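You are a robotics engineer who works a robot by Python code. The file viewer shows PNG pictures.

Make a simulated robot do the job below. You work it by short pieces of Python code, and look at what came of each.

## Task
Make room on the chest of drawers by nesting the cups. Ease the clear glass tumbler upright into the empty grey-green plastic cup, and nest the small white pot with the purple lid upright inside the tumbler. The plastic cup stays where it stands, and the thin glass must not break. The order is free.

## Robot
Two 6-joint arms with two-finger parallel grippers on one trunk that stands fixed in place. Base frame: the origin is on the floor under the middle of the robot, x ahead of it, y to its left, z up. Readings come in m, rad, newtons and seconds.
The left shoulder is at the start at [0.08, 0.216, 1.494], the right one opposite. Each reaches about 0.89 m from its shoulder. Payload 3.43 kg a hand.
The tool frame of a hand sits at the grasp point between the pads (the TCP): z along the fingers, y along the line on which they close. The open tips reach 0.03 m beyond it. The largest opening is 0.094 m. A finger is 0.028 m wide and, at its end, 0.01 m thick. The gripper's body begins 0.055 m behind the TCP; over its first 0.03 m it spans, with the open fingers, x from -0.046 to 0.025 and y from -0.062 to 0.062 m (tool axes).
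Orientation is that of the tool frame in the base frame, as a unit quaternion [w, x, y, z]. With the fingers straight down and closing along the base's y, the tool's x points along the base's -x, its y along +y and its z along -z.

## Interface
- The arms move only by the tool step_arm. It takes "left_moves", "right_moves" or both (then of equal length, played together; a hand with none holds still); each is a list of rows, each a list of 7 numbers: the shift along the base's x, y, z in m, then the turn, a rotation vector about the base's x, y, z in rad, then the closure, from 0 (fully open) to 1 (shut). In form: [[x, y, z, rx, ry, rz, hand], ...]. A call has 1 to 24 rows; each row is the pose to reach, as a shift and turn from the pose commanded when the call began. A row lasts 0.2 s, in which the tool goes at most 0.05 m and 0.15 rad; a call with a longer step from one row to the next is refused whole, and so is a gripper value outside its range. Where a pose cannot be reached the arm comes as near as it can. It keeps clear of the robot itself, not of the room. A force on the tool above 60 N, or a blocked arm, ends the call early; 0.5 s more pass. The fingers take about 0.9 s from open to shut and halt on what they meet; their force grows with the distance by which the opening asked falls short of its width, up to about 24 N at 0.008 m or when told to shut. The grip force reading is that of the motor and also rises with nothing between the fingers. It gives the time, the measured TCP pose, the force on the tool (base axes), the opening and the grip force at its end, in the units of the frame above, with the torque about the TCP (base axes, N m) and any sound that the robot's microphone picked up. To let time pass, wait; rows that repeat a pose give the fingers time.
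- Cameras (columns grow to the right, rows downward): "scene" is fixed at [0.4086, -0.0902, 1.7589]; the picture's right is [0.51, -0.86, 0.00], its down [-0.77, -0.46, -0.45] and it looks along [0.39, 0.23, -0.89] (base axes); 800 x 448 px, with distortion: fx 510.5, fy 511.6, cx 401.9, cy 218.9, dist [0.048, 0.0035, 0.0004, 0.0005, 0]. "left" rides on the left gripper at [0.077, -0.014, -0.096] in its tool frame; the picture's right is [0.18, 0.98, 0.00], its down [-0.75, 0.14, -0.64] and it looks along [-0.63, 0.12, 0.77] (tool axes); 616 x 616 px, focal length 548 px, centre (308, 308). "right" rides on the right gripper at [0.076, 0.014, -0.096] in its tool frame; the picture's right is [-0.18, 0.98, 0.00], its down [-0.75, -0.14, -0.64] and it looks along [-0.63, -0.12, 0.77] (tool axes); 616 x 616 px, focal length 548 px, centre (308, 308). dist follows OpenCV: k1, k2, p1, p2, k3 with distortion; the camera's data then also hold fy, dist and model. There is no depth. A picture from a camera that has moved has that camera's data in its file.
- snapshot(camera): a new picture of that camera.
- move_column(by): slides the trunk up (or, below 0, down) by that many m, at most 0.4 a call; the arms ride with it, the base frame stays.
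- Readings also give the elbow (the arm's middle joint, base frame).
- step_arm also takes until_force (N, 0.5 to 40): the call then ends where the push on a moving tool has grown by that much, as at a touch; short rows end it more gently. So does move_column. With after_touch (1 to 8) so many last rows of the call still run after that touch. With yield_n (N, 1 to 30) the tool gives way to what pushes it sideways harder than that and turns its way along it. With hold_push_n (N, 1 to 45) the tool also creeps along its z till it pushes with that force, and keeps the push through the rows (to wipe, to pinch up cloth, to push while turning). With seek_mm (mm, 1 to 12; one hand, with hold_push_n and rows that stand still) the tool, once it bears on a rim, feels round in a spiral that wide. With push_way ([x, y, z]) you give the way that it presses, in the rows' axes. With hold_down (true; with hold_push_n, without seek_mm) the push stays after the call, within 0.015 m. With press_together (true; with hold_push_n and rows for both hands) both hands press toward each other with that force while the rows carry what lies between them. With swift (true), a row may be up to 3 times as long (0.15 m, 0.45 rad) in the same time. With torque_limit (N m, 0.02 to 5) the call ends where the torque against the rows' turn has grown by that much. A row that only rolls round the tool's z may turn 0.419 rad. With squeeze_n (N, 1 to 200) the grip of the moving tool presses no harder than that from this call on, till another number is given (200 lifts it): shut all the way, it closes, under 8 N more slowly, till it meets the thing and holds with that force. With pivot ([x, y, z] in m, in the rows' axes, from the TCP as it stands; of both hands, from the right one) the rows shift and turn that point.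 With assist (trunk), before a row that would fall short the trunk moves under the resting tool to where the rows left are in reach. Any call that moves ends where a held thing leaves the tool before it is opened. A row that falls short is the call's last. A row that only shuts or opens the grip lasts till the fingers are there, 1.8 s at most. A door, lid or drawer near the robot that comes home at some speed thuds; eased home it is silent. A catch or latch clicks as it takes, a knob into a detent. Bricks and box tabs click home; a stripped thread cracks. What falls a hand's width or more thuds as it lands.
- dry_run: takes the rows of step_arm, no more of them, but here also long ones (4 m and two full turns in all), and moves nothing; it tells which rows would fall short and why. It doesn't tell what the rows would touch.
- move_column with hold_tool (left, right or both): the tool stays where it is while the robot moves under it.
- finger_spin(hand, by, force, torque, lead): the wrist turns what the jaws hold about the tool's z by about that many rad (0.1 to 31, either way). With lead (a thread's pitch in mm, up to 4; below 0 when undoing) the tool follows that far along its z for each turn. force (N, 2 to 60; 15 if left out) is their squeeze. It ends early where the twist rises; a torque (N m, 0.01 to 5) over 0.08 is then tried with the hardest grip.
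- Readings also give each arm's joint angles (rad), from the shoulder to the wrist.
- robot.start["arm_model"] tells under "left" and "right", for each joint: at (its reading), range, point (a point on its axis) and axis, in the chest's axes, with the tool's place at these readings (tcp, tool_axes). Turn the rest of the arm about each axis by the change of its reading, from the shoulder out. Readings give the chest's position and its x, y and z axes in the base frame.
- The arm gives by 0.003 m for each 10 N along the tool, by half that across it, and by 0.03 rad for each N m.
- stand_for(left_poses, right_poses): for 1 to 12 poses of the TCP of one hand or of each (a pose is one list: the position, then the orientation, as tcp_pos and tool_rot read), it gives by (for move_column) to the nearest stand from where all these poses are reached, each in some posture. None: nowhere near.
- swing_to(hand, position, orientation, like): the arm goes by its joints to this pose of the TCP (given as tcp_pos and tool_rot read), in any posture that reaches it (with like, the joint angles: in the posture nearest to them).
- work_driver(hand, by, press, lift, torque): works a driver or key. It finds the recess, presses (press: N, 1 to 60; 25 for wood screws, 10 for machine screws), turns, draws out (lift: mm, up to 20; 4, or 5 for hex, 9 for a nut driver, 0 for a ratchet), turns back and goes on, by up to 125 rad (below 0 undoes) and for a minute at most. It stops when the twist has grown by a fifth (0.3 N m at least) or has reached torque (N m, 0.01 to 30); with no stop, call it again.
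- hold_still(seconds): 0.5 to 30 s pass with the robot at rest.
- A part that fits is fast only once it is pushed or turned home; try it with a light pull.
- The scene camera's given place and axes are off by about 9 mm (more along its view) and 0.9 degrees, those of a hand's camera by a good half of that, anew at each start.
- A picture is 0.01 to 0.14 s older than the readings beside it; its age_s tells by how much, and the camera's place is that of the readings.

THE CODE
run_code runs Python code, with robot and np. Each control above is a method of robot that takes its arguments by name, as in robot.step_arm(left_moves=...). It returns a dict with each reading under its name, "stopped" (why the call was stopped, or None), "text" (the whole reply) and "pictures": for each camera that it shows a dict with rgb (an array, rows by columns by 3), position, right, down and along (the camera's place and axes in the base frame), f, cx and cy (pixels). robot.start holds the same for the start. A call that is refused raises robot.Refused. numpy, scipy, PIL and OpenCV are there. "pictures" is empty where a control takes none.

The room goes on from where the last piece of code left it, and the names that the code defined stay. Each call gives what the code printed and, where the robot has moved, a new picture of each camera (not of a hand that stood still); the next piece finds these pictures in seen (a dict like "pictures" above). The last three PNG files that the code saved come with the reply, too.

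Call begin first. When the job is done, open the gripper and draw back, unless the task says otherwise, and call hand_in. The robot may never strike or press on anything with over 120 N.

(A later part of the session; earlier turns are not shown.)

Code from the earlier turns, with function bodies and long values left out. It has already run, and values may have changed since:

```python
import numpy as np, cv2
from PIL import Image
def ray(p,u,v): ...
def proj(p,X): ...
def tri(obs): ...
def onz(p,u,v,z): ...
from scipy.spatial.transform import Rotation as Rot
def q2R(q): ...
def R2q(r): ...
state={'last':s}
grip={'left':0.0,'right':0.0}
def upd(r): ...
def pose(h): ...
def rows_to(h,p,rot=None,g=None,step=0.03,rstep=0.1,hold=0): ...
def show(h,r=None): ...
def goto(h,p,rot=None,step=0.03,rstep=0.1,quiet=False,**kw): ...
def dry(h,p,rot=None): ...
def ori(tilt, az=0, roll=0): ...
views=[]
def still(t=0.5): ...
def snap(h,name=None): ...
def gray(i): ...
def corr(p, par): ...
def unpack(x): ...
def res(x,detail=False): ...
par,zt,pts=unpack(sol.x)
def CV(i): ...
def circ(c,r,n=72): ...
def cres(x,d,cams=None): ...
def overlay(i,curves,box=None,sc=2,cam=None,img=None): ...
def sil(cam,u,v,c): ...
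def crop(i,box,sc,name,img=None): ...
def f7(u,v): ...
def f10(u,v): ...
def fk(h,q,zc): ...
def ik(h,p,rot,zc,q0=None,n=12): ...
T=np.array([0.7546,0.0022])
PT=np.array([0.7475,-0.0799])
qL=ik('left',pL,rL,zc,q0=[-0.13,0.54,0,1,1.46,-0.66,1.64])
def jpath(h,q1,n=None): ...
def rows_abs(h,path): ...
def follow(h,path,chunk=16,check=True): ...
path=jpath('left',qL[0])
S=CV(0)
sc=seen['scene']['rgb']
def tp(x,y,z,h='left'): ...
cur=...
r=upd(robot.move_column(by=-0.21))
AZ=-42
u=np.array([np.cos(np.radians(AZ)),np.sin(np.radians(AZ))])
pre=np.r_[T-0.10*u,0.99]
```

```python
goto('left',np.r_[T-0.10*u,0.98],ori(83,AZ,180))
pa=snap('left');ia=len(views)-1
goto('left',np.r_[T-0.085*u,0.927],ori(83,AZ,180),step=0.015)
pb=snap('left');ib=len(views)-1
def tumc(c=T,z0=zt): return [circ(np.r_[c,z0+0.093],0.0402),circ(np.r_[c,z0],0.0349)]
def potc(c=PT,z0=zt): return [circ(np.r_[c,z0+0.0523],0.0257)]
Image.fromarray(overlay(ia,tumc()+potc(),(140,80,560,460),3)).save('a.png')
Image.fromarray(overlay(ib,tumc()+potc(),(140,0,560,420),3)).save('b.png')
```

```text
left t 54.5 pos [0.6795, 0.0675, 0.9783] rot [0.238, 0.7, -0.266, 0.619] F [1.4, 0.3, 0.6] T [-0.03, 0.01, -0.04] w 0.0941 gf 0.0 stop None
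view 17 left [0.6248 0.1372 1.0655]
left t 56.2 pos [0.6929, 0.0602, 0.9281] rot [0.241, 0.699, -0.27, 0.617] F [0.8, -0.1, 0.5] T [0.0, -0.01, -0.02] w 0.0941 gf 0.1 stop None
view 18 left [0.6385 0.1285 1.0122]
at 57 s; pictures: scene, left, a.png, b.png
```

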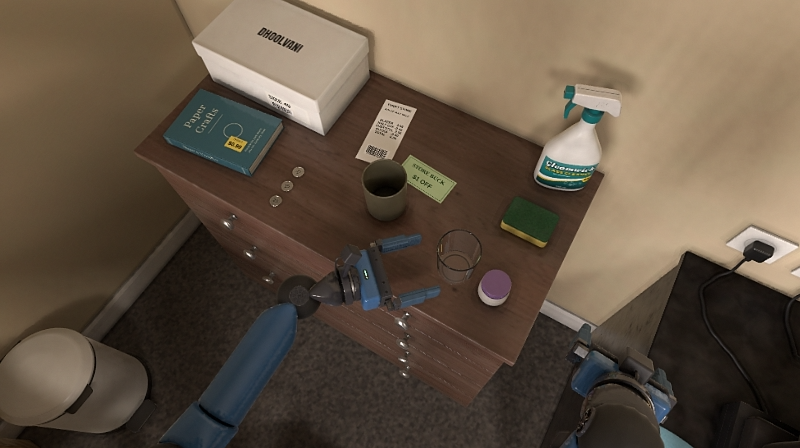

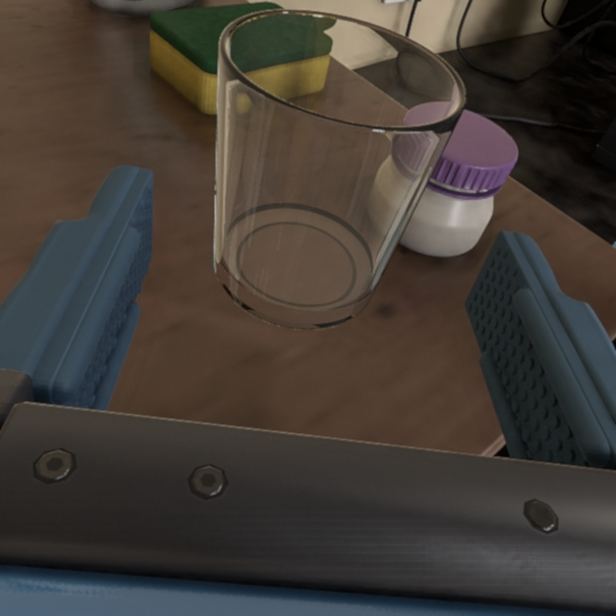

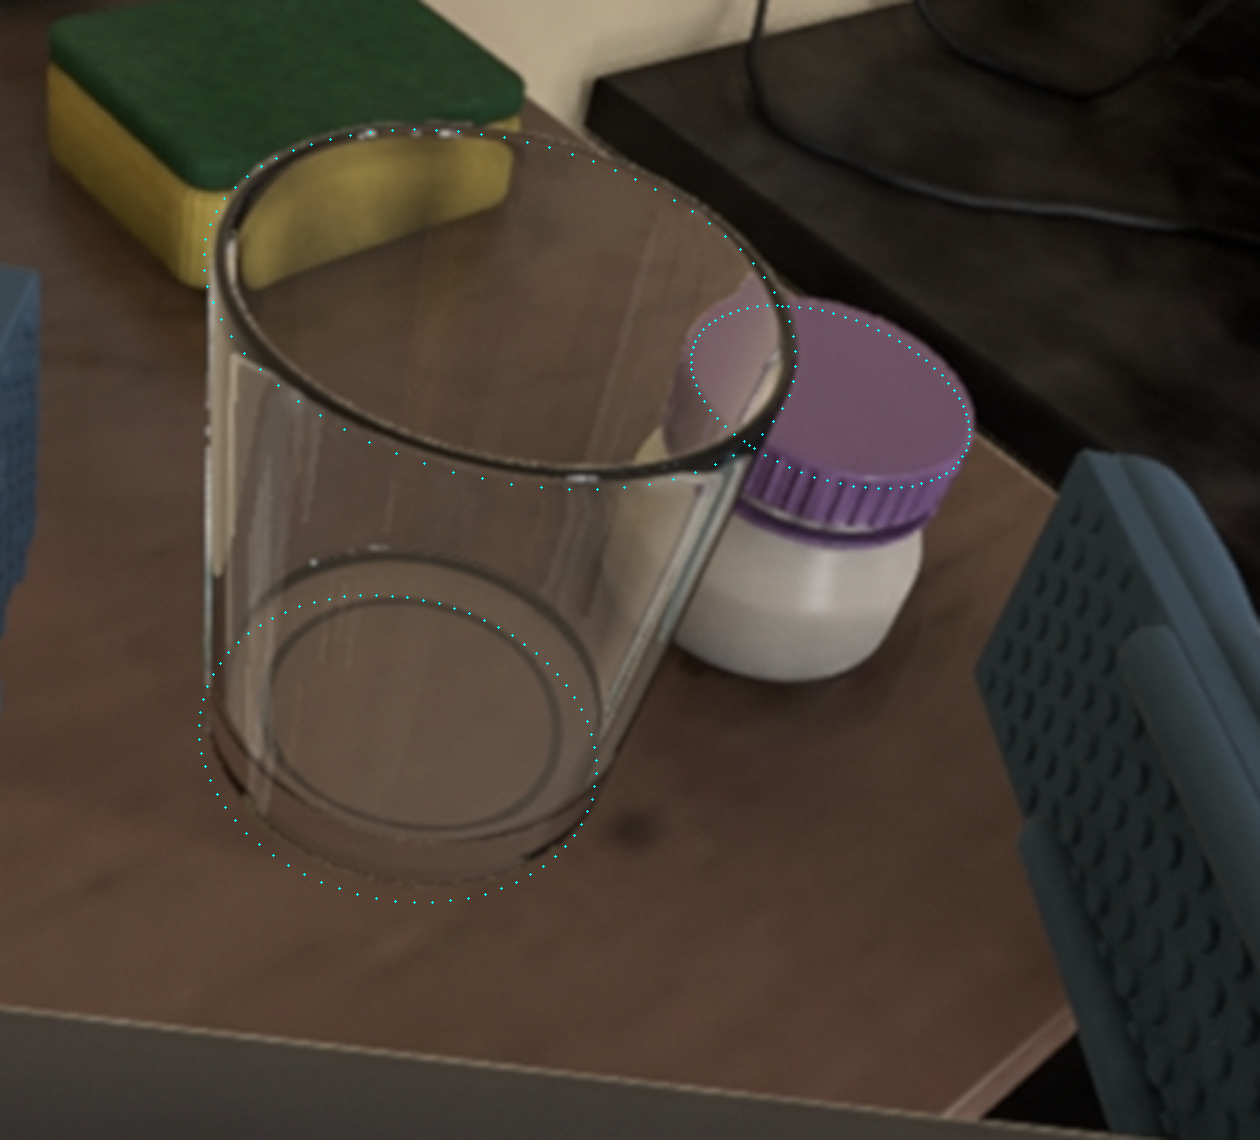

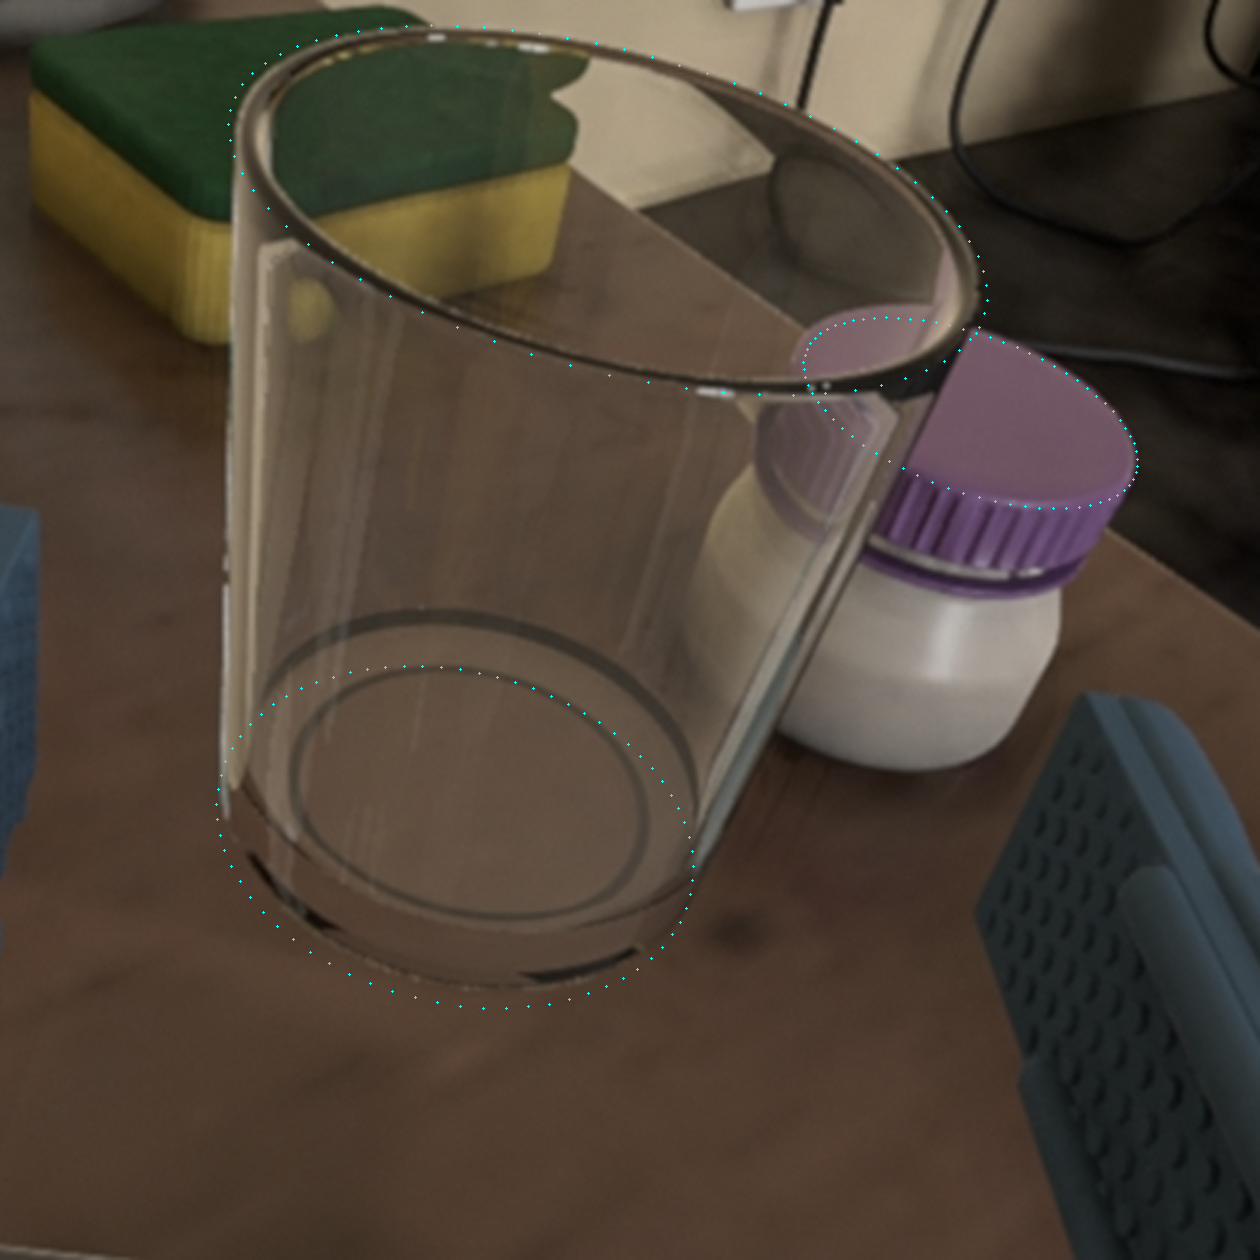

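```python
T=np.array([0.7550,0.0020])
AZ=-45;u=np.array([np.cos(np.radians(AZ)),np.sin(np.radians(AZ))])
RG=ori(82,AZ,180)
goto('left',np.r_[T-0.08*u,0.917],RG,step=0.01)
still();show('left')
goto('left',np.r_[T-0.04*u,0.917],RG,step=0.01,until_force=4)
pb=snap('left');ib=len(views)-1;show('left')
Image.fromarray(overlay(ib,tumc()+potc(),(0,0,616,420),2)).save('b.png')
```

```text
left t 57.5 pos [0.6985, 0.0589, 0.9159] rot [0.251, 0.696, -0.291, 0.607] F [-0.3, 0.1, 0.6] T [-0.02, 0.02, -0.01] w 0.0941 gf 0.0 stop None
left t 58.0 pos [0.6983, 0.0587, 0.916] rot [0.25, 0.697, -0.289, 0.607] F [-0.1, 0.2, 0.7] T [-0.03, 0.03, 0.01] w 0.0941 gf 0.2 stop None
left t 60.2 pos [0.7263, 0.0308, 0.9163] rot [0.25, 0.697, -0.29, 0.606] F [1.3, 0.0, -0.6] T [-0.01, -0.03, -0.01] w 0.0941 gf 0.0 stop None
view 19 left [0.6768 0.1001 1.0044]
left t 60.7 pos [0.7265, 0.0307, 0.9164] rot [0.25, 0.697, -0.289, 0.607] F [0.3, 0.7, 0.1] T [-0.02, 0.01, 0.03] w 0.0941 gf 0.0 stop None
at 61 s; pictures: scene, left, b.png
```

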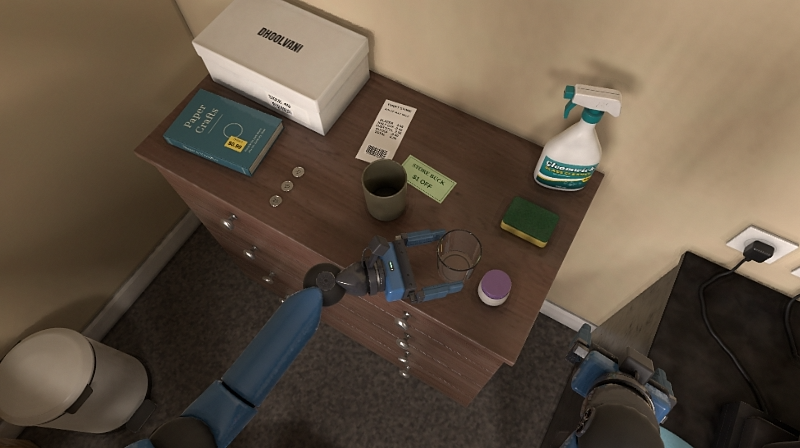

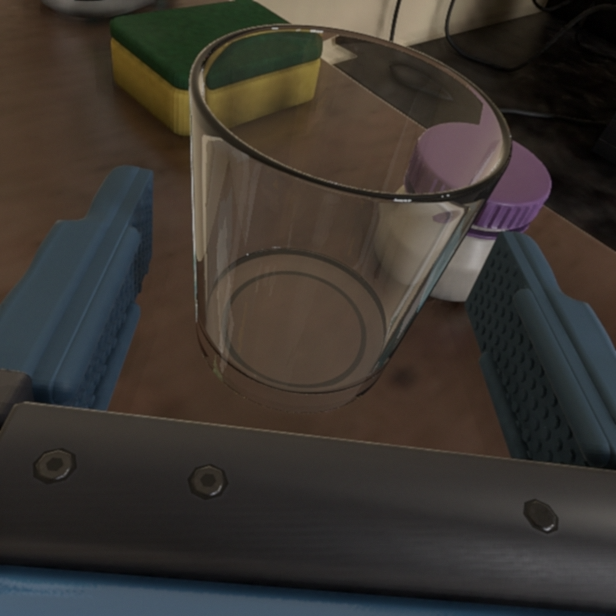

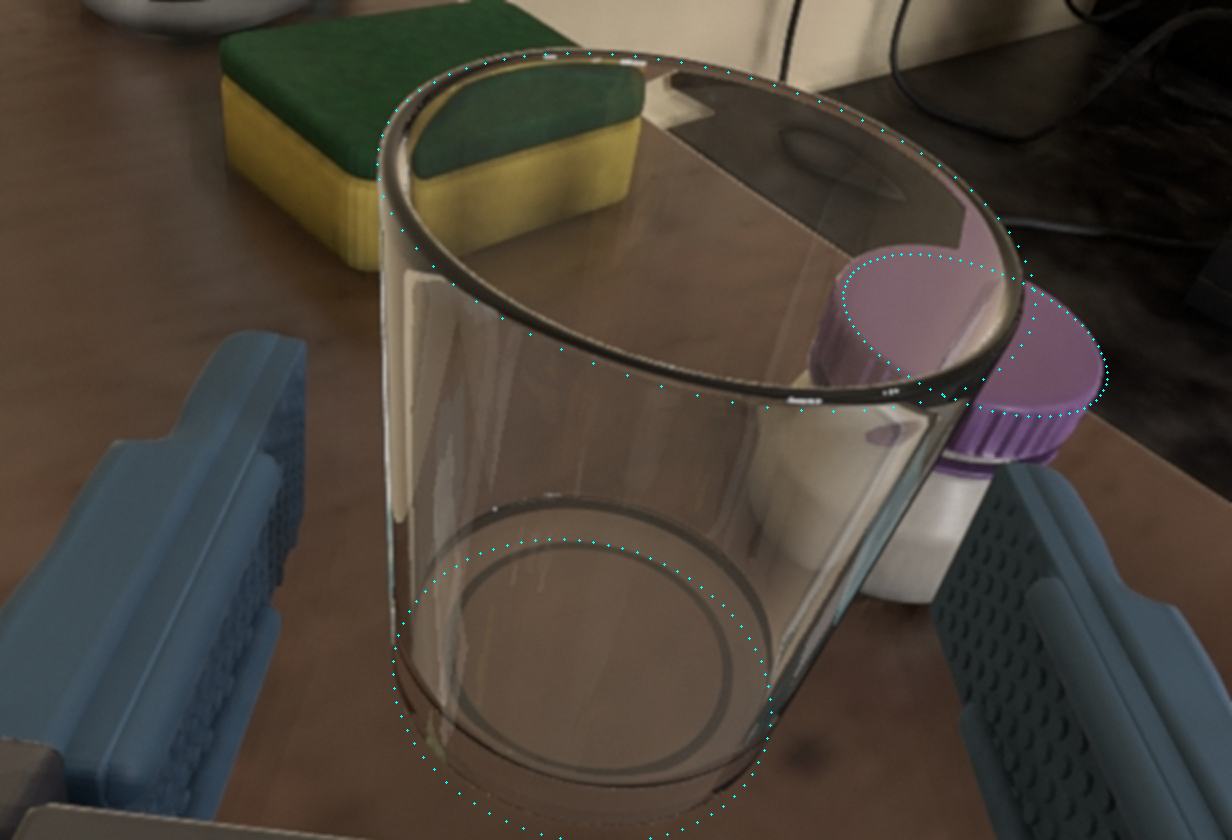

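```python
goto('left',np.r_[T-0.011*u,0.917],RG,step=0.01,until_force=4)
still();show('left')
pb=snap('left','a.png')
def setgrip(h,g,sq=None,n=1,**kw):
    grip[h]=g
    if sq is not None: kw['squeeze_n']=sq
    r=upd(robot.step_arm(**{h+'_moves':[[0,0,0,0,0,0,g]]*n},**kw));show(h);return r
if state['last']['stopped'] is None and np.linalg.norm(pose('left')[0][:2]-(T-0.011*u))<0.003:
    setgrip('left',0.1,6)
    r=setgrip('left',1.0,6,n=4);print(r['text'])
```

```text
left t 62.5 pos [0.7466, 0.0088, 0.9165] rot [0.252, 0.7, -0.29, 0.602] F [0.0, -0.5, 0.2] T [-0.01, -0.02, 0.03] w 0.0941 gf 0.1 stop None
left t 63.0 pos [0.7468, 0.0088, 0.9164] rot [0.252, 0.7, -0.29, 0.602] F [-0.4, -0.2, -0.2] T [-0.01, 0.0, -0.01] w 0.0941 gf 0.0 stop None
view 20 left [0.6978 0.0788 1.0067]
left t 64.5 pos [0.7471, 0.0085, 0.9164] rot [0.252, 0.7, -0.289, 0.603] F [1.6, 0.2, 0.4] T [-0.01, 0.01, 0.0] w 0.0847 gf 0.0 stop None
left t 65.9 pos [0.7465, 0.0087, 0.9183] rot [0.252, 0.7, -0.29, 0.602] F [-0.7, -0.1, 0.9] T [0.0, -0.02, -0.01] w 0.0793 gf 6.5 stop None
time_s: 65.9
left_tcp_pos: [0.7465, 0.0087, 0.9183]
left_tool_rot: [0.252, 0.7, -0.29, 0.602]
left_contact_force: [-0.7, -0.1, 0.9]
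left_mean force: [-0.36, 0.15, 0.9]
left_torque: [0.0, -0.02, -0.01]
left_grip_width: 0.0793
left_grip_force: 6.5
left_joint angles: [-0.12, 0.515, 0.0, 1.047, 1.344, -0.679, 1.747]
left_elbow: [0.287, 0.1908, 0.989]
right_tcp_pos: [0.6595, -0.2687, 1.0787]
right_tool_rot: [0.343, 0.038, 0.939, -0.016]
right_contact_force: [0.2, -0.4, -0.3]
right_mean force: [0.14, -0.03, -0.1]
right_torque: [-0.03, -0.01, -0.01]
right_grip_width: 0.094
right_grip_force: 0.1
right_joint angles: [0.094, 0.586, 0.0, 1.916, 0.003, -1.803, -0.009]
right_elbow: [0.309, -0.234, 1.0017]
left joints allow a turn about the tool's z of: [4.712, -1.222]
trunk travel left (down, up): [-0.615, 0.225]
chest position: [0.0, -0.0, 1.2856]
chest axes: [[1.0, 0.0, -0.0001], [0.0, 1.0, 0.0], [0.0001, 0.0, 1.0]]
at 66 s; pictures: scene, left, a.png
```

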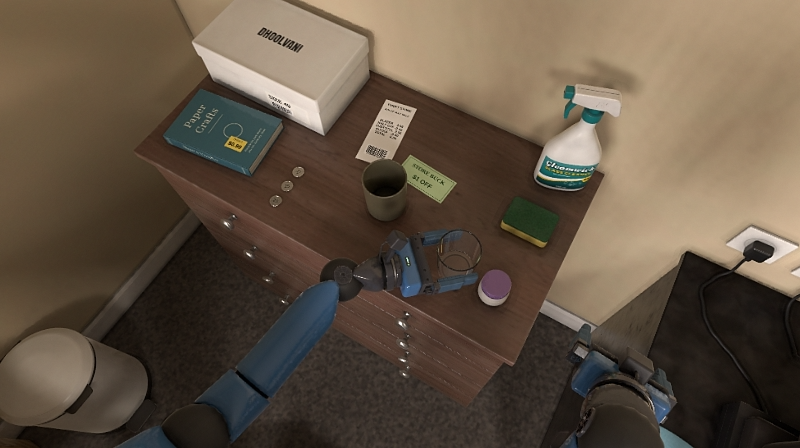

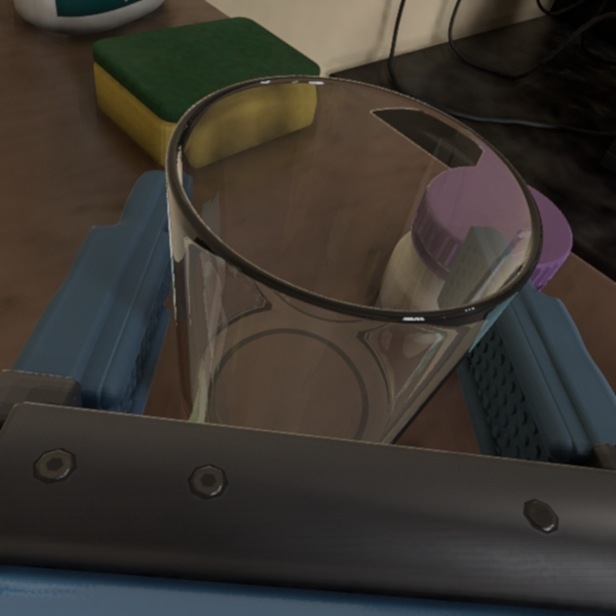

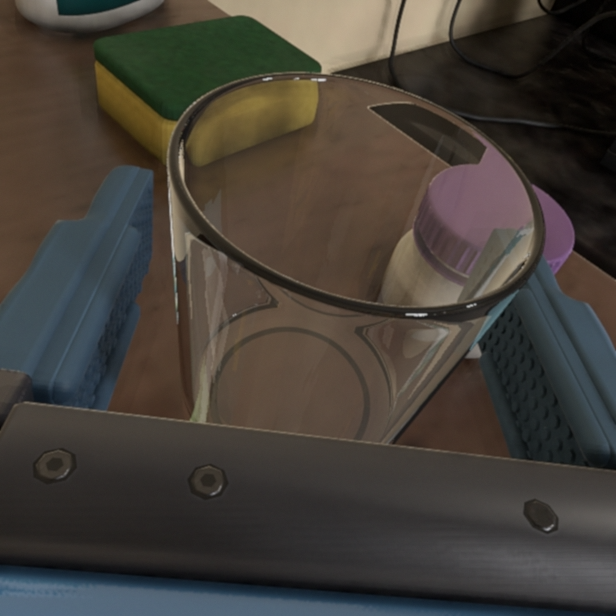

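```python
def meanF(h,t=1.5):
    r=still(t);return np.array(r.get(h+'_mean force',r[h+'_contact_force']))
print(meanF('left'));show('left')
pg=snap('left');ig=len(views)-1
p,r_=pose('left');Lg=(p.copy(),r_)
goto('left',p+[0,0,0.015],step=0.004)
print(meanF('left'));show('left')
pb=snap('left')
a=pg['rgb'][50:350,140:580];b=pb['rgb'][50:350,140:580]
Image.fromarray(np.vstack([a,b])).resize((880,1200),Image.BICUBIC).save('a.png')
```

```text
[-0.16 -0.17  1.41]
left t 67.4 pos [0.7465, 0.0087, 0.9183] rot [0.252, 0.7, -0.289, 0.603] F [-0.5, -0.3, 1.9] T [0.0, -0.03, -0.03] w 0.0793 gf 6.5 stop None
view 21 left [0.6983 0.0782 1.0075]
left t 69.0 pos [0.7472, 0.0083, 0.9329] rot [0.251, 0.701, -0.288, 0.602] F [0.1, -0.5, -2.0] T [0.01, 0.03, 0.0] w 0.0793 gf 6.6 stop None
[-0.07  0.22 -2.71]
left t 70.5 pos [0.747, 0.0083, 0.9328] rot [0.251, 0.701, -0.289, 0.602] F [0.4, 0.7, -2.0] T [0.01, 0.03, 0.03] w 0.0793 gf 6.8 stop None
view 22 left [0.698  0.0779 1.0216]
at 71 s; pictures: scene, left, a.png
```

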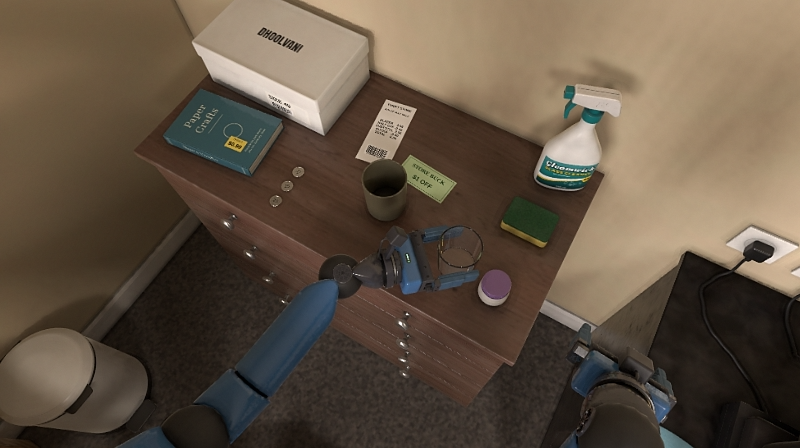

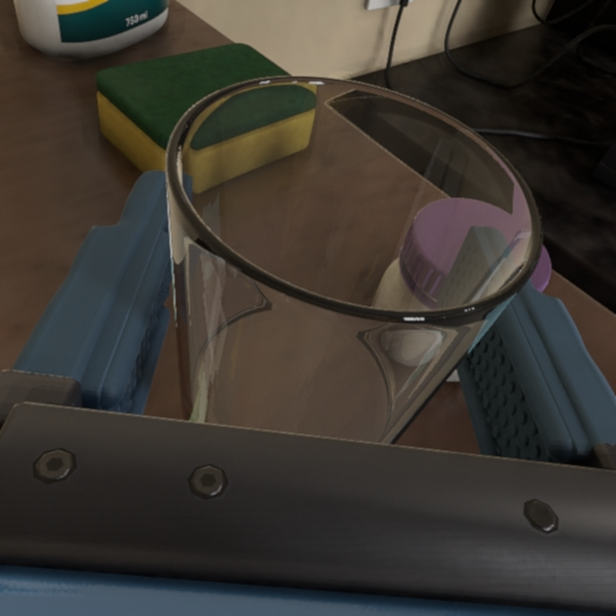

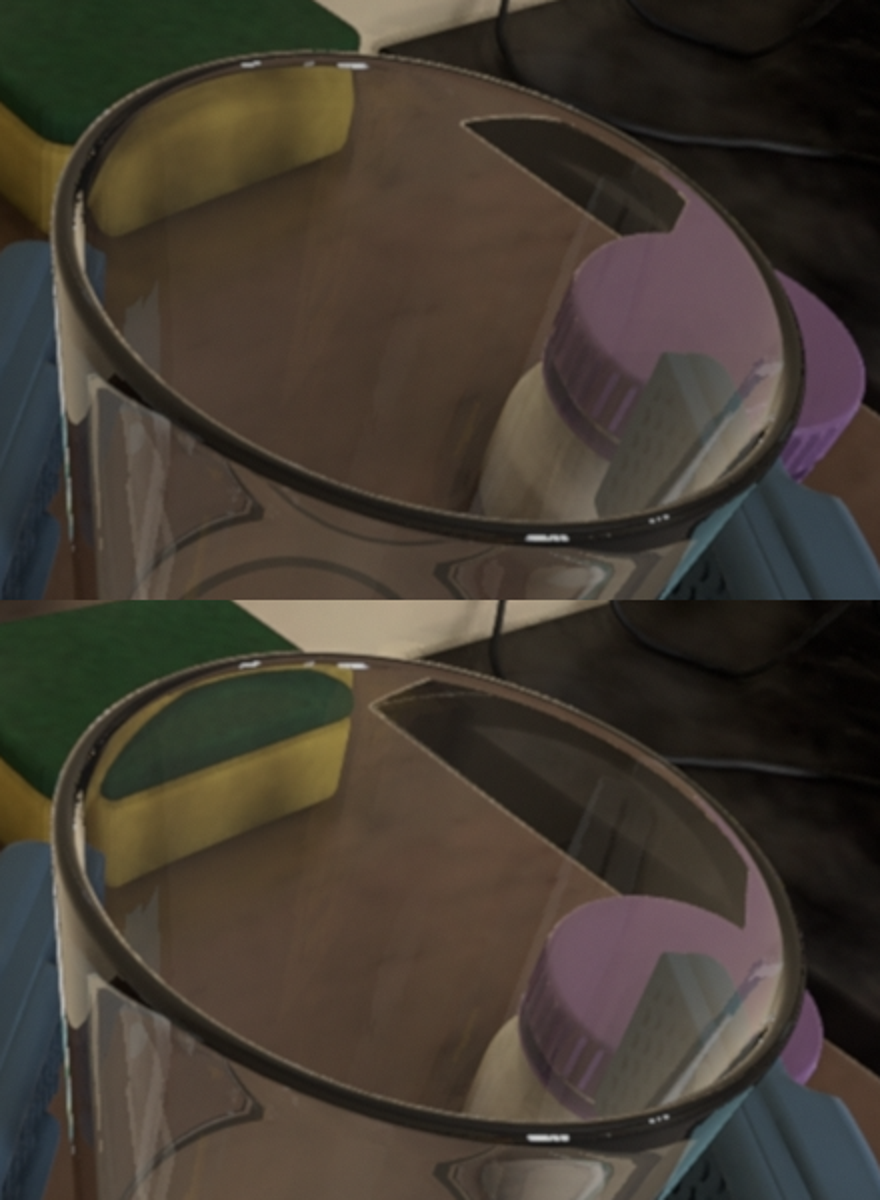

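```python
p,r_=pose('left')
goto('left',np.r_[p[:2]-0.085*u+[0.01,0.01],0.938],step=0.015)
RP=ori(9,11,0)
zp=RP.apply([0,0,1])
tip=np.r_[PT,0.899]
G=tip-0.03*zp
print(G)
dry('right',G+[-0.02,-0.01,0.08],ori(15,11,0))
print(ik('right',G,RP,state['last']['chest position'][2],q0=[-0.2,0.97,0,0.79,0,-1.55,0]),ik('right',G+[0,0,0.06],RP,state['last']['chest position'][2],q0=[-0.2,0.97,0,0.79,0,-1.55,0]))
goto('right',G+[-0.02,-0.01,0.08],ori(15,11,0))
pb=snap('right');ib=len(views)-1
Image.fromarray(overlay(ib,potc(),(100,0,520,300),3)).save('b.png')
```

```text
left t 72.7 pos [0.6977, 0.0791, 0.9379] rot [0.251, 0.701, -0.289, 0.602] F [-0.4, -1.2, -3.4] T [-0.02, -0.01, 0.04] w 0.0793 gf 6.5 stop None
[ 0.7429 -0.0808  0.9286]
every row is in reach
[array([-0.201 ,  1.0017,  0.    ,  0.7147, -0.0013, -1.5598,  0.0089])] [array([-0.201 ,  1.035 ,  0.    ,  0.8359, -0.0013, -1.7143,  0.0087])]
right t 75.2 pos [0.7233, -0.091, 1.0104] rot [0.129, -0.094, 0.987, 0.011] F [0.2, 0.8, 0.6] T [0.03, 0.05, 0.02] w 0.094 gf 0.1 stop None
view 23 right [ 0.6232 -0.097   1.0841]
at 76 s; pictures: scene, right, left, b.png
```

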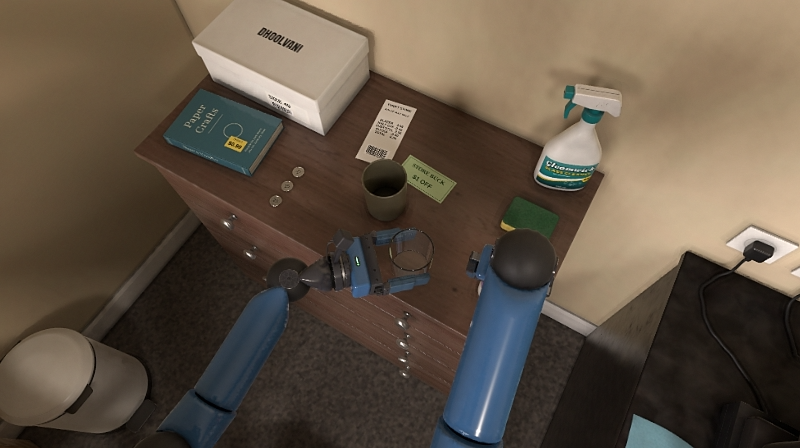

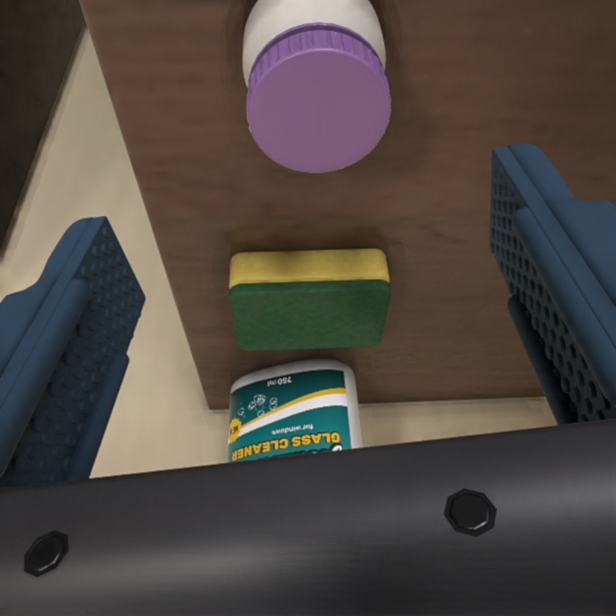

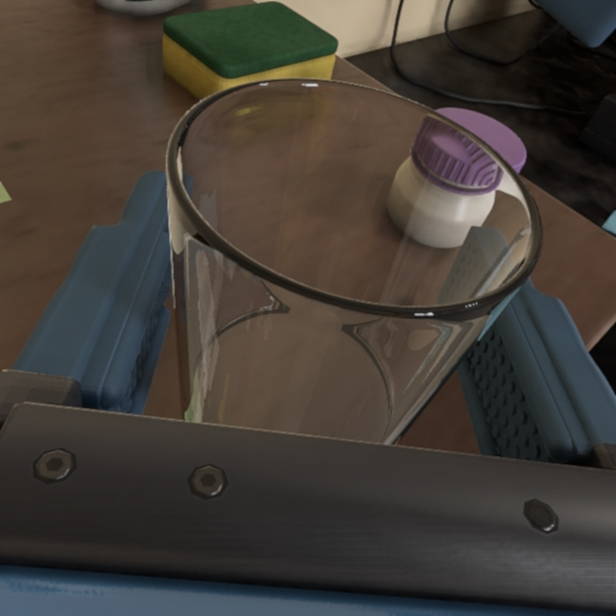

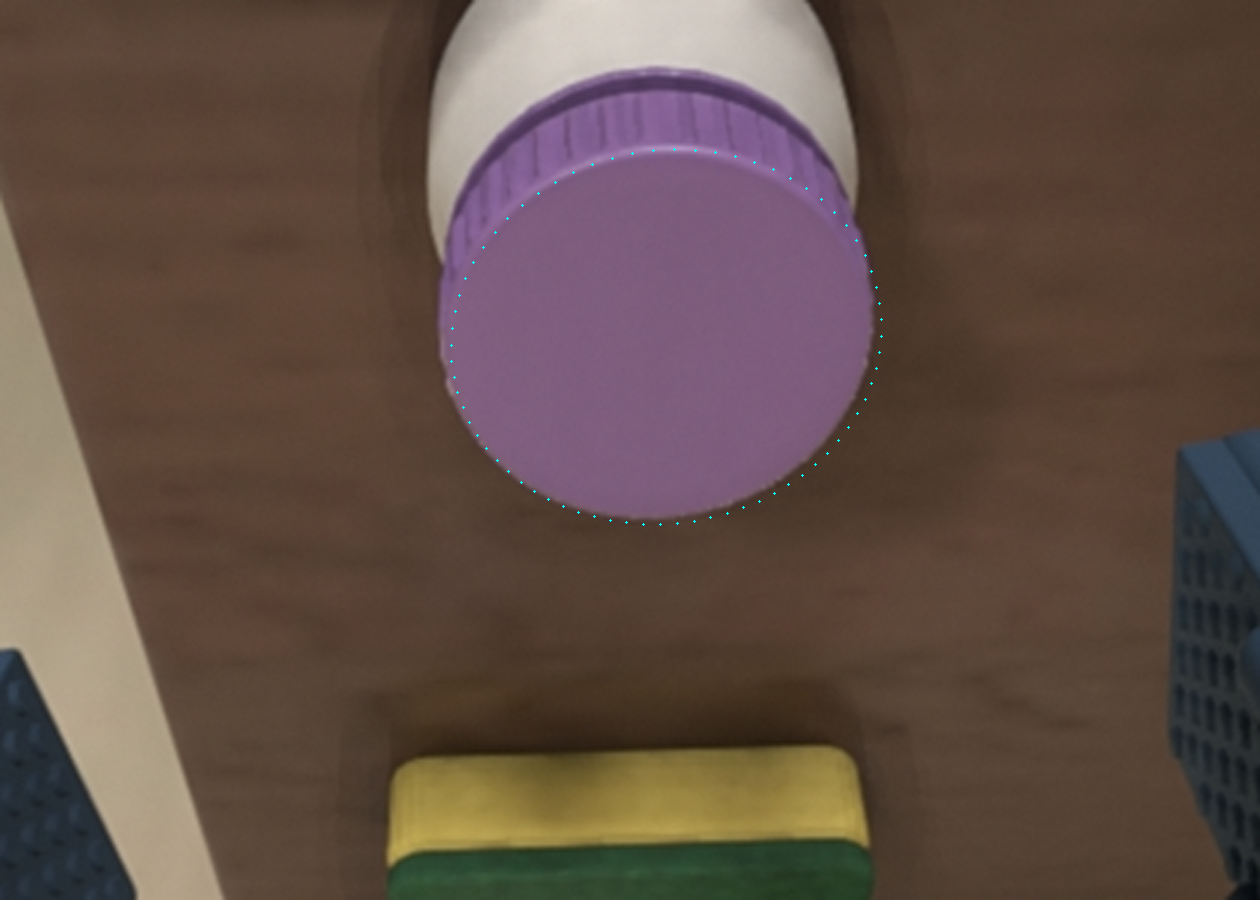

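```python
PT=np.array([0.7475,-0.0806]);tip=np.r_[PT,0.899];G=tip-0.03*zp
setgrip('right',0.25)
goto('right',G+[0,0,0.03],RP,step=0.015)
F0R=meanF('right');print(F0R)
goto('right',G,RP,step=0.008,until_force=4)
pb=snap('right');ib=len(views)-1;show('right')
p,r_=pose('right');print(p+r_.apply([0,0,0.03]))
w=state['last']['right_grip_width']/2
cur=[np.array([tp(x,y,z,'right') for x in np.linspace(-0.014,0.014,8) for y in (-w,w) for z in (0.03,)])]
Image.fromarray(overlay(ib,potc(PT)+cur,(100,100,520,450),3)).save('b.png')
pl=snap('left');il=len(views)-1
Image.fromarray(overlay(il,potc(PT)+cur,(340,0,616,260),4)).save('a.png')
```

```text
right t 76.4 pos [0.7227, -0.0906, 1.0115] rot [0.127, -0.094, 0.987, 0.012] F [-0.5, 0.6, -0.8] T [0.0, -0.01, -0.02] w 0.0711 gf 0.1 stop None
right t 77.6 pos [0.7433, -0.083, 0.9577] rot [0.081, -0.094, 0.992, 0.007] F [0.7, -0.3, 0.4] T [0.0, -0.02, 0.0] w 0.0711 gf 0.1 stop None
[ 0.07 -0.1  -0.08]
right t 80.7 pos [0.7438, -0.0814, 0.9274] rot [0.077, -0.094, 0.993, 0.004] F [-0.1, -0.8, 0.4] T [0.01, -0.01, 0.01] w 0.0711 gf 0.0 stop None
view 24 right [ 0.6529 -0.085   1.0135]
right t 81.2 pos [0.7436, -0.0814, 0.9275] rot [0.077, -0.094, 0.993, 0.004] F [0.2, 0.1, 0.6] T [0.0, 0.03, 0.0] w 0.0711 gf 0.1 stop None
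[ 0.7482 -0.0807  0.8979]
view 25 left [0.6485 0.1501 1.0273]
at 82 s; pictures: scene, right, b.png, a.png
```

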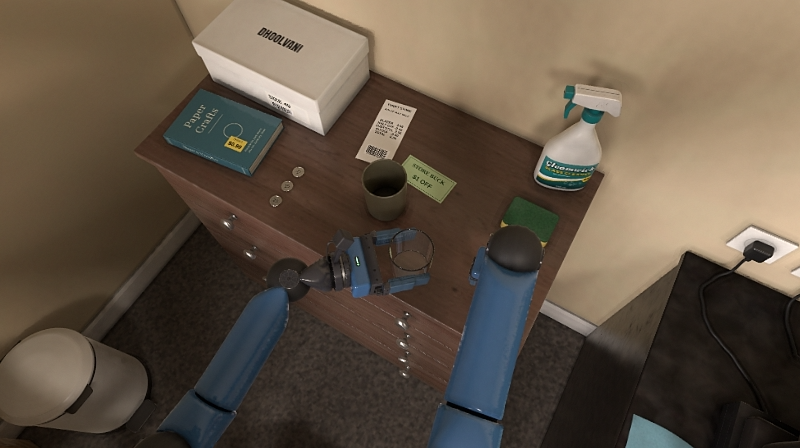

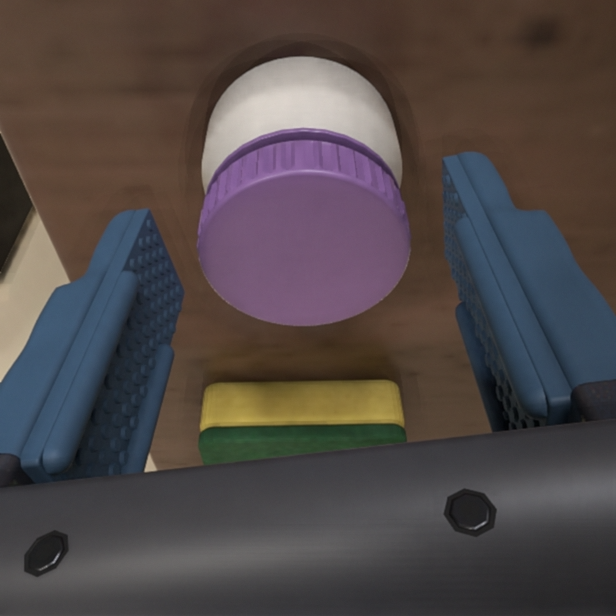

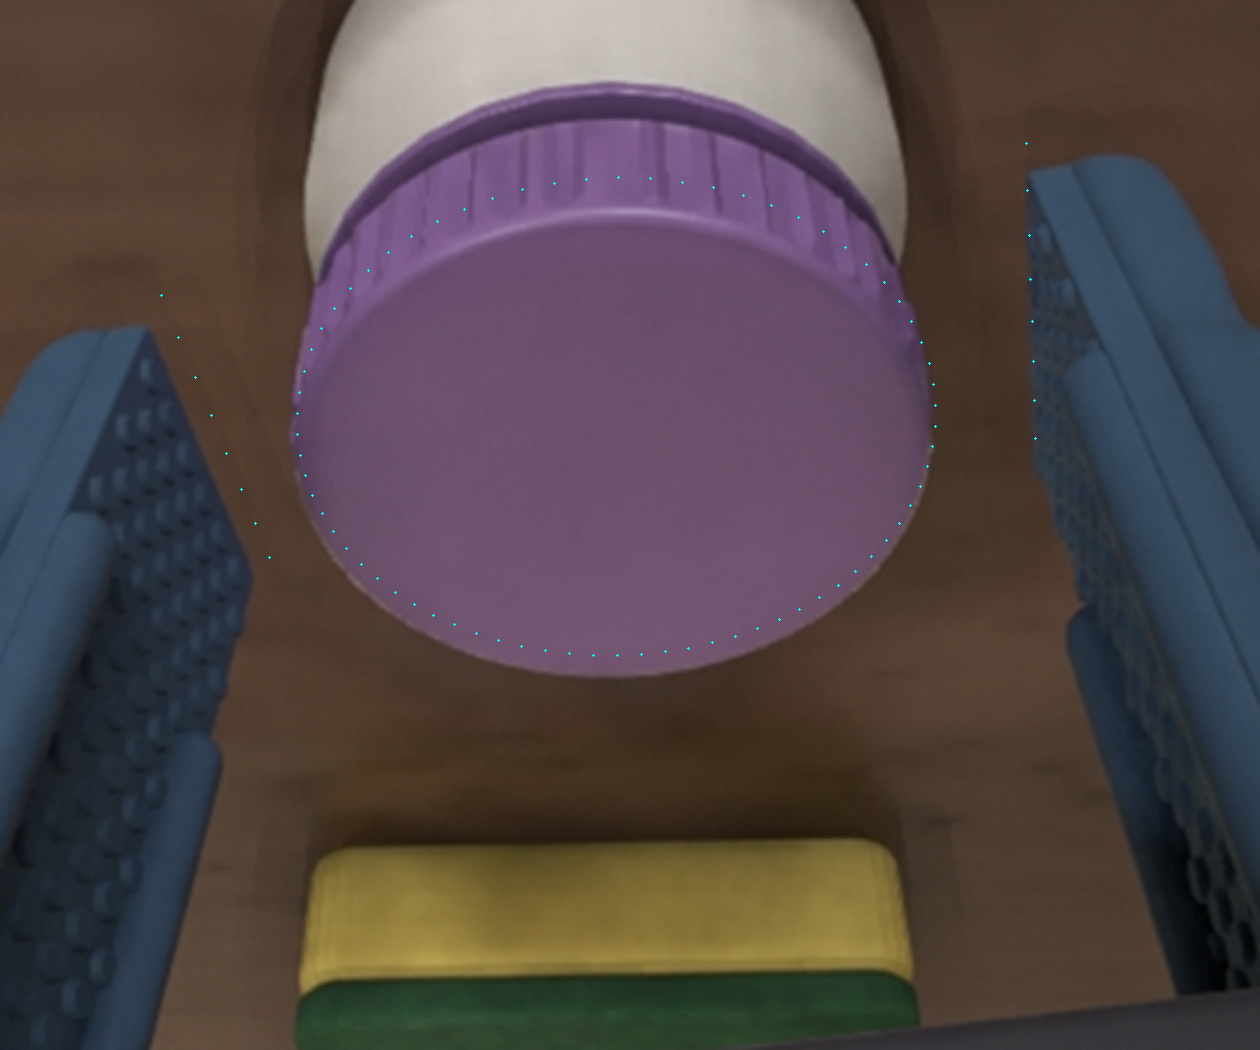

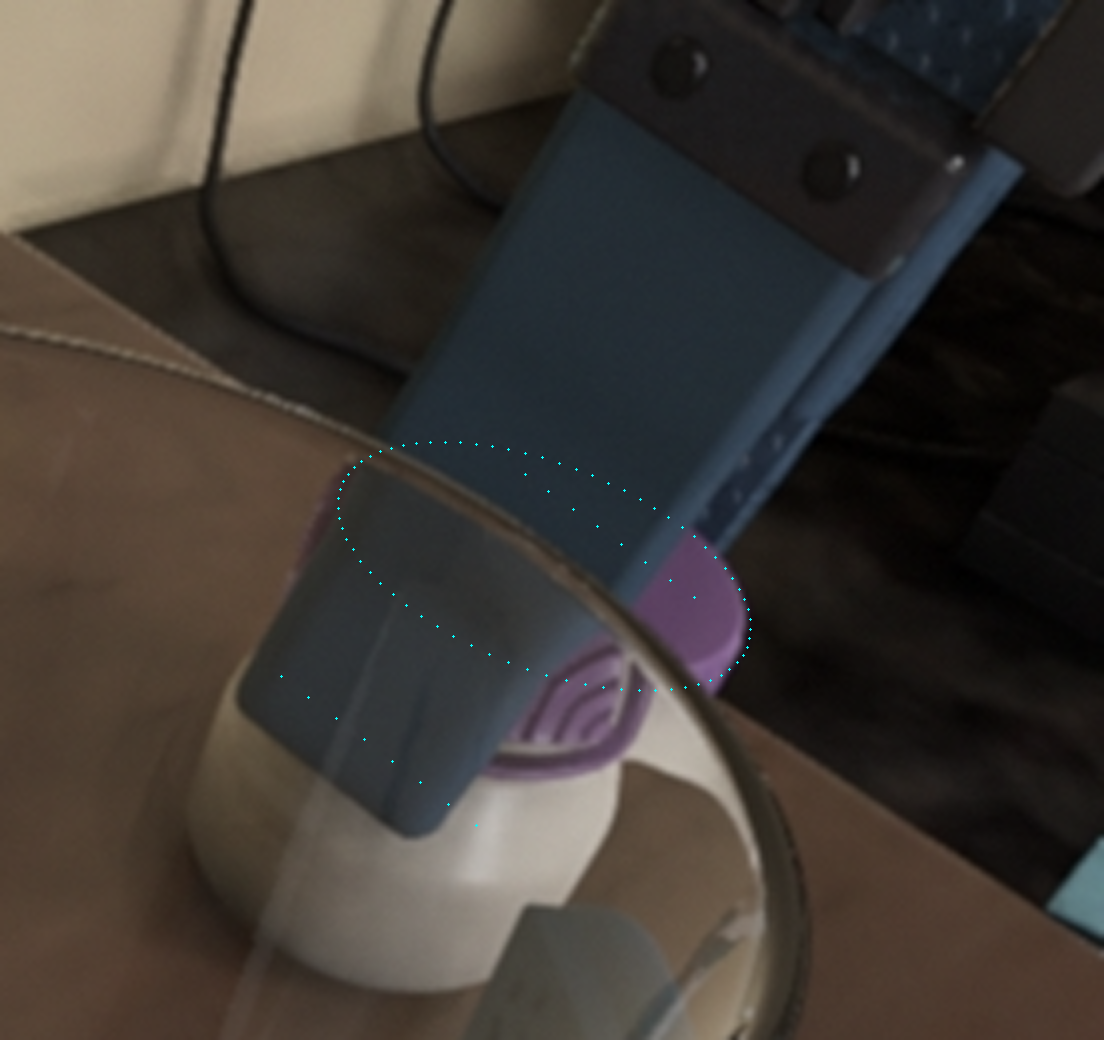

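```python
setgrip('right',1.0,14,n=3)
pg=snap('right');ipg=len(views)-1;show('right')
Rg=pose('right')
goto('right',Rg[0]+[-0.003,0,0.02],step=0.006)
print(meanF('right'))
pb=snap('right');show('right')
a=pg['rgb'][40:340,100:520];b=pb['rgb'][40:340,100:520]
Image.fromarray(np.vstack([a,b])).resize((840,1200),Image.BICUBIC).save('a.png')
```

```text
right t 83.4 pos [0.7437, -0.0815, 0.9278] rot [0.079, -0.095, 0.992, 0.006] F [0.0, -1.3, 1.5] T [0.02, -0.02, 0.01] w 0.05 gf 14.4 stop None
view 26 right [ 0.6519 -0.0848  1.0123]
right t 84.0 pos [0.7437, -0.0815, 0.9277] rot [0.079, -0.095, 0.992, 0.006] F [0.0, 0.7, 1.3] T [0.01, 0.03, 0.01] w 0.05 gf 14.3 stop None
right t 85.2 pos [0.7397, -0.0804, 0.9492] rot [0.079, -0.095, 0.992, 0.006] F [0.4, 0.2, -0.5] T [0.0, 0.03, -0.02] w 0.05 gf 14.2 stop None
[-0.07  0.03 -0.48]
view 27 right [ 0.649  -0.0842  1.0327]
right t 87.2 pos [0.7398, -0.0803, 0.9491] rot [0.079, -0.095, 0.992, 0.006] F [0.1, -0.2, -0.7] T [-0.01, -0.01, -0.02] w 0.05 gf 14.0 stop None
at 87 s; pictures: scene, right, a.png
```

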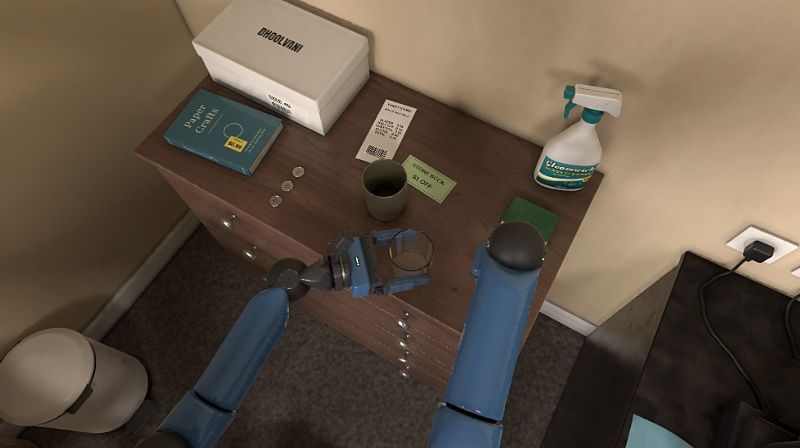

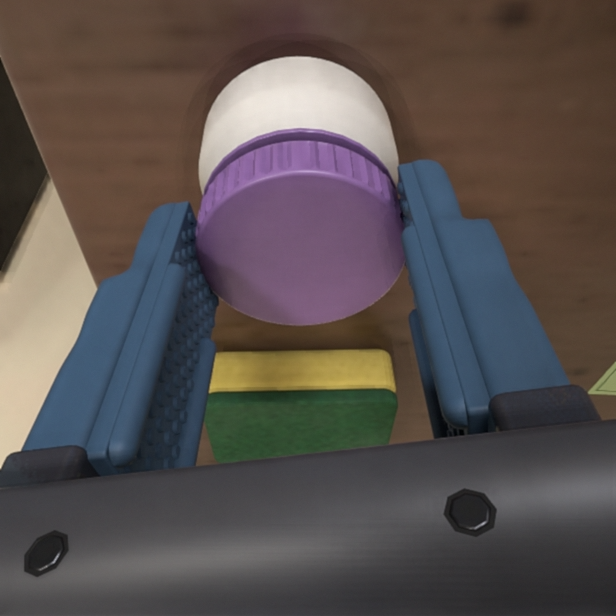

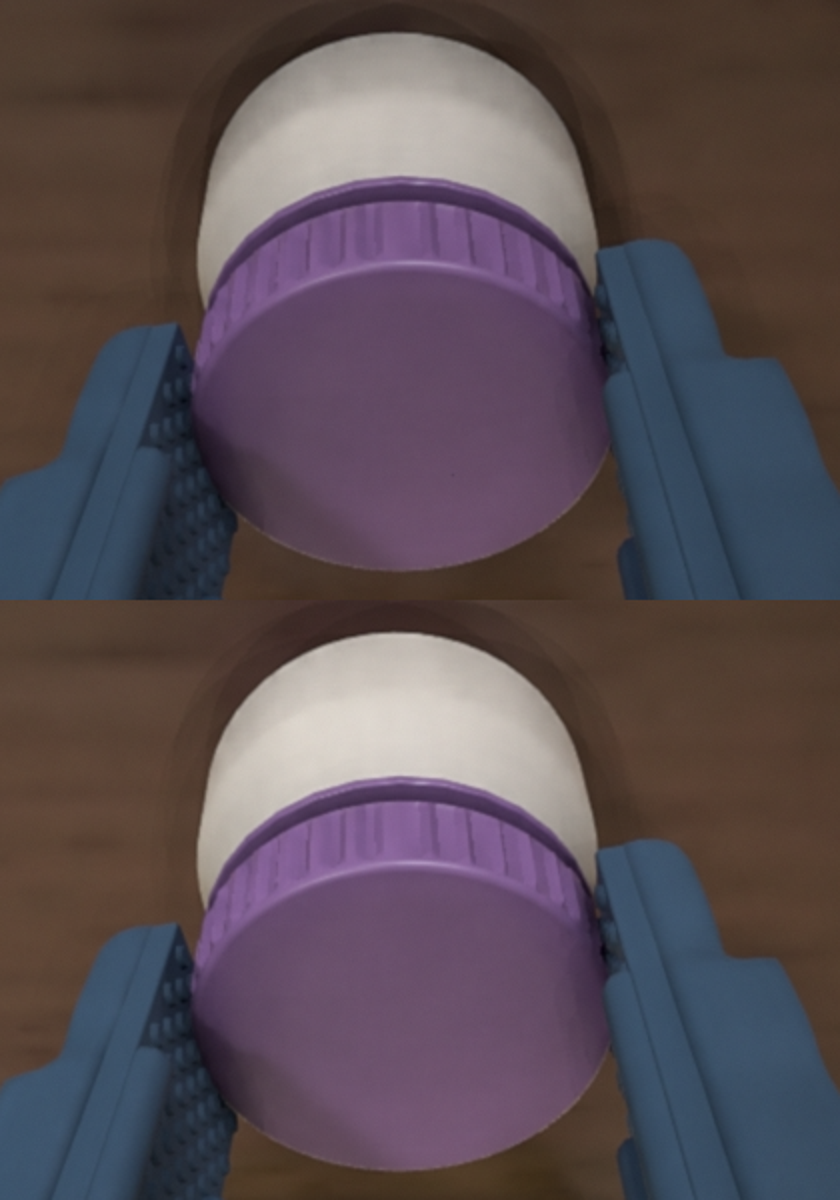

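```python
# in-hand models (tool frame): bottom centre and up axis
tb=Lg[1].inv().apply(np.r_[T,zt]-Lg[0]);ta=Lg[1].inv().apply([0,0,1]);print('tumbler',tb,ta)
pb_=Rg[1].inv().apply(np.r_[PT,zt+0.0008]-Rg[0]);pa_=Rg[1].inv().apply([0,0,1]);print('pot',pb_,pa_)
U3=np.r_[u,0]
TILT=75
RT=Rot.from_rotvec(U3*np.radians(TILT))*RG
A=RT.apply(ta);print(A)
M=np.array([0.745,-0.01,0.98])
LT=M-RT.apply(tb+0.093*ta);print('left tcp',LT)
RI=ori(66,45,180);print(RI.apply(pa_))
def rpos_for_potbottom(X,R_=None): return X-(R_ or RI).apply(pb_)
PRE=rpos_for_potbottom(M+0.06*A);print(PRE)
zc=state['last']['chest position'][2]
qI=ik('right',PRE,RI,zc,q0=[-0.17,0.48,0,1.58,0.6,-1.13,2.55]);print(qI)
print(ik('right',rpos_for_potbottom(M-0.08*A),RI,zc,q0=qI[0]),ik('left',LT,RT,zc,q0=[-0.08,0.44,0,1.33,1.21,-0.76,0.66]))
goto('right',[0.72,-0.095,1.01],ori(20,11,0),step=0.02)
path=jpath('right',qI[0]);print(len(path));print(np.array([np.r_[p,p+r_.apply(pb_),p+r_.apply([0.09,0.014,-0.1])] for p,r_ in path])[::3])
```

```text
tumbler [-0.0595 -0.0016  0.0197] [ 0.9892  0.0043 -0.1463]
pot [0.0073 0.0004 0.07  ] [-0.158  -0.0031 -0.9874]
[-0.6889 -0.6787  0.2547]
left tcp [0.7588 0.0187 0.9708]
[-0.6855 -0.6811  0.2573]
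[ 0.6561 -0.0978  1.0171]
[array([ 0.0327,  0.348 ,  0.    ,  1.8024,  0.7738, -1.2667,  2.4473])]
[array([-0.1478,  0.59  ,  0.    ,  1.2848,  0.7298, -0.9541,  2.3715])] [array([-0.1401,  0.4846,  0.    ,  1.1896,  1.3182, -0.5284,  0.5298])]
right t 88.5 pos [0.7199, -0.0961, 1.0099] rot [0.171, -0.096, 0.981, 0.017] F [0.4, 0.0, 0.1] T [0.02, -0.01, 0.01] w 0.05 gf 13.8 stop None
24
[[ 0.7189 -0.0953  1.0066  0.7367 -0.0882  0.9388  0.5986 -0.0979  1.0683]
 [ 0.7162 -0.0935  0.997   0.7377 -0.077   0.9321  0.5977 -0.0761  1.0599]
 [ 0.7113 -0.092   0.9913  0.7371 -0.0666  0.9309  0.6015 -0.0594  1.0633]
 [ 0.705  -0.091   0.9894  0.7349 -0.0584  0.9346  0.608  -0.0523  1.0753]
 [ 0.6973 -0.0907  0.9905  0.7313 -0.0525  0.9421  0.6152 -0.0553  1.092 ]
 [ 0.6881 -0.0912  0.9945  0.7261 -0.0487  0.9531  0.6219 -0.0687  1.1103]
 [ 0.6773 -0.0927  1.001   0.7192 -0.0474  0.9671  0.6267 -0.092   1.1264]
 [ 0.665  -0.0953  1.01    0.7105 -0.0486  0.9834  0.6283 -0.1231  1.1372]]
at 89 s; pictures: scene, right
```

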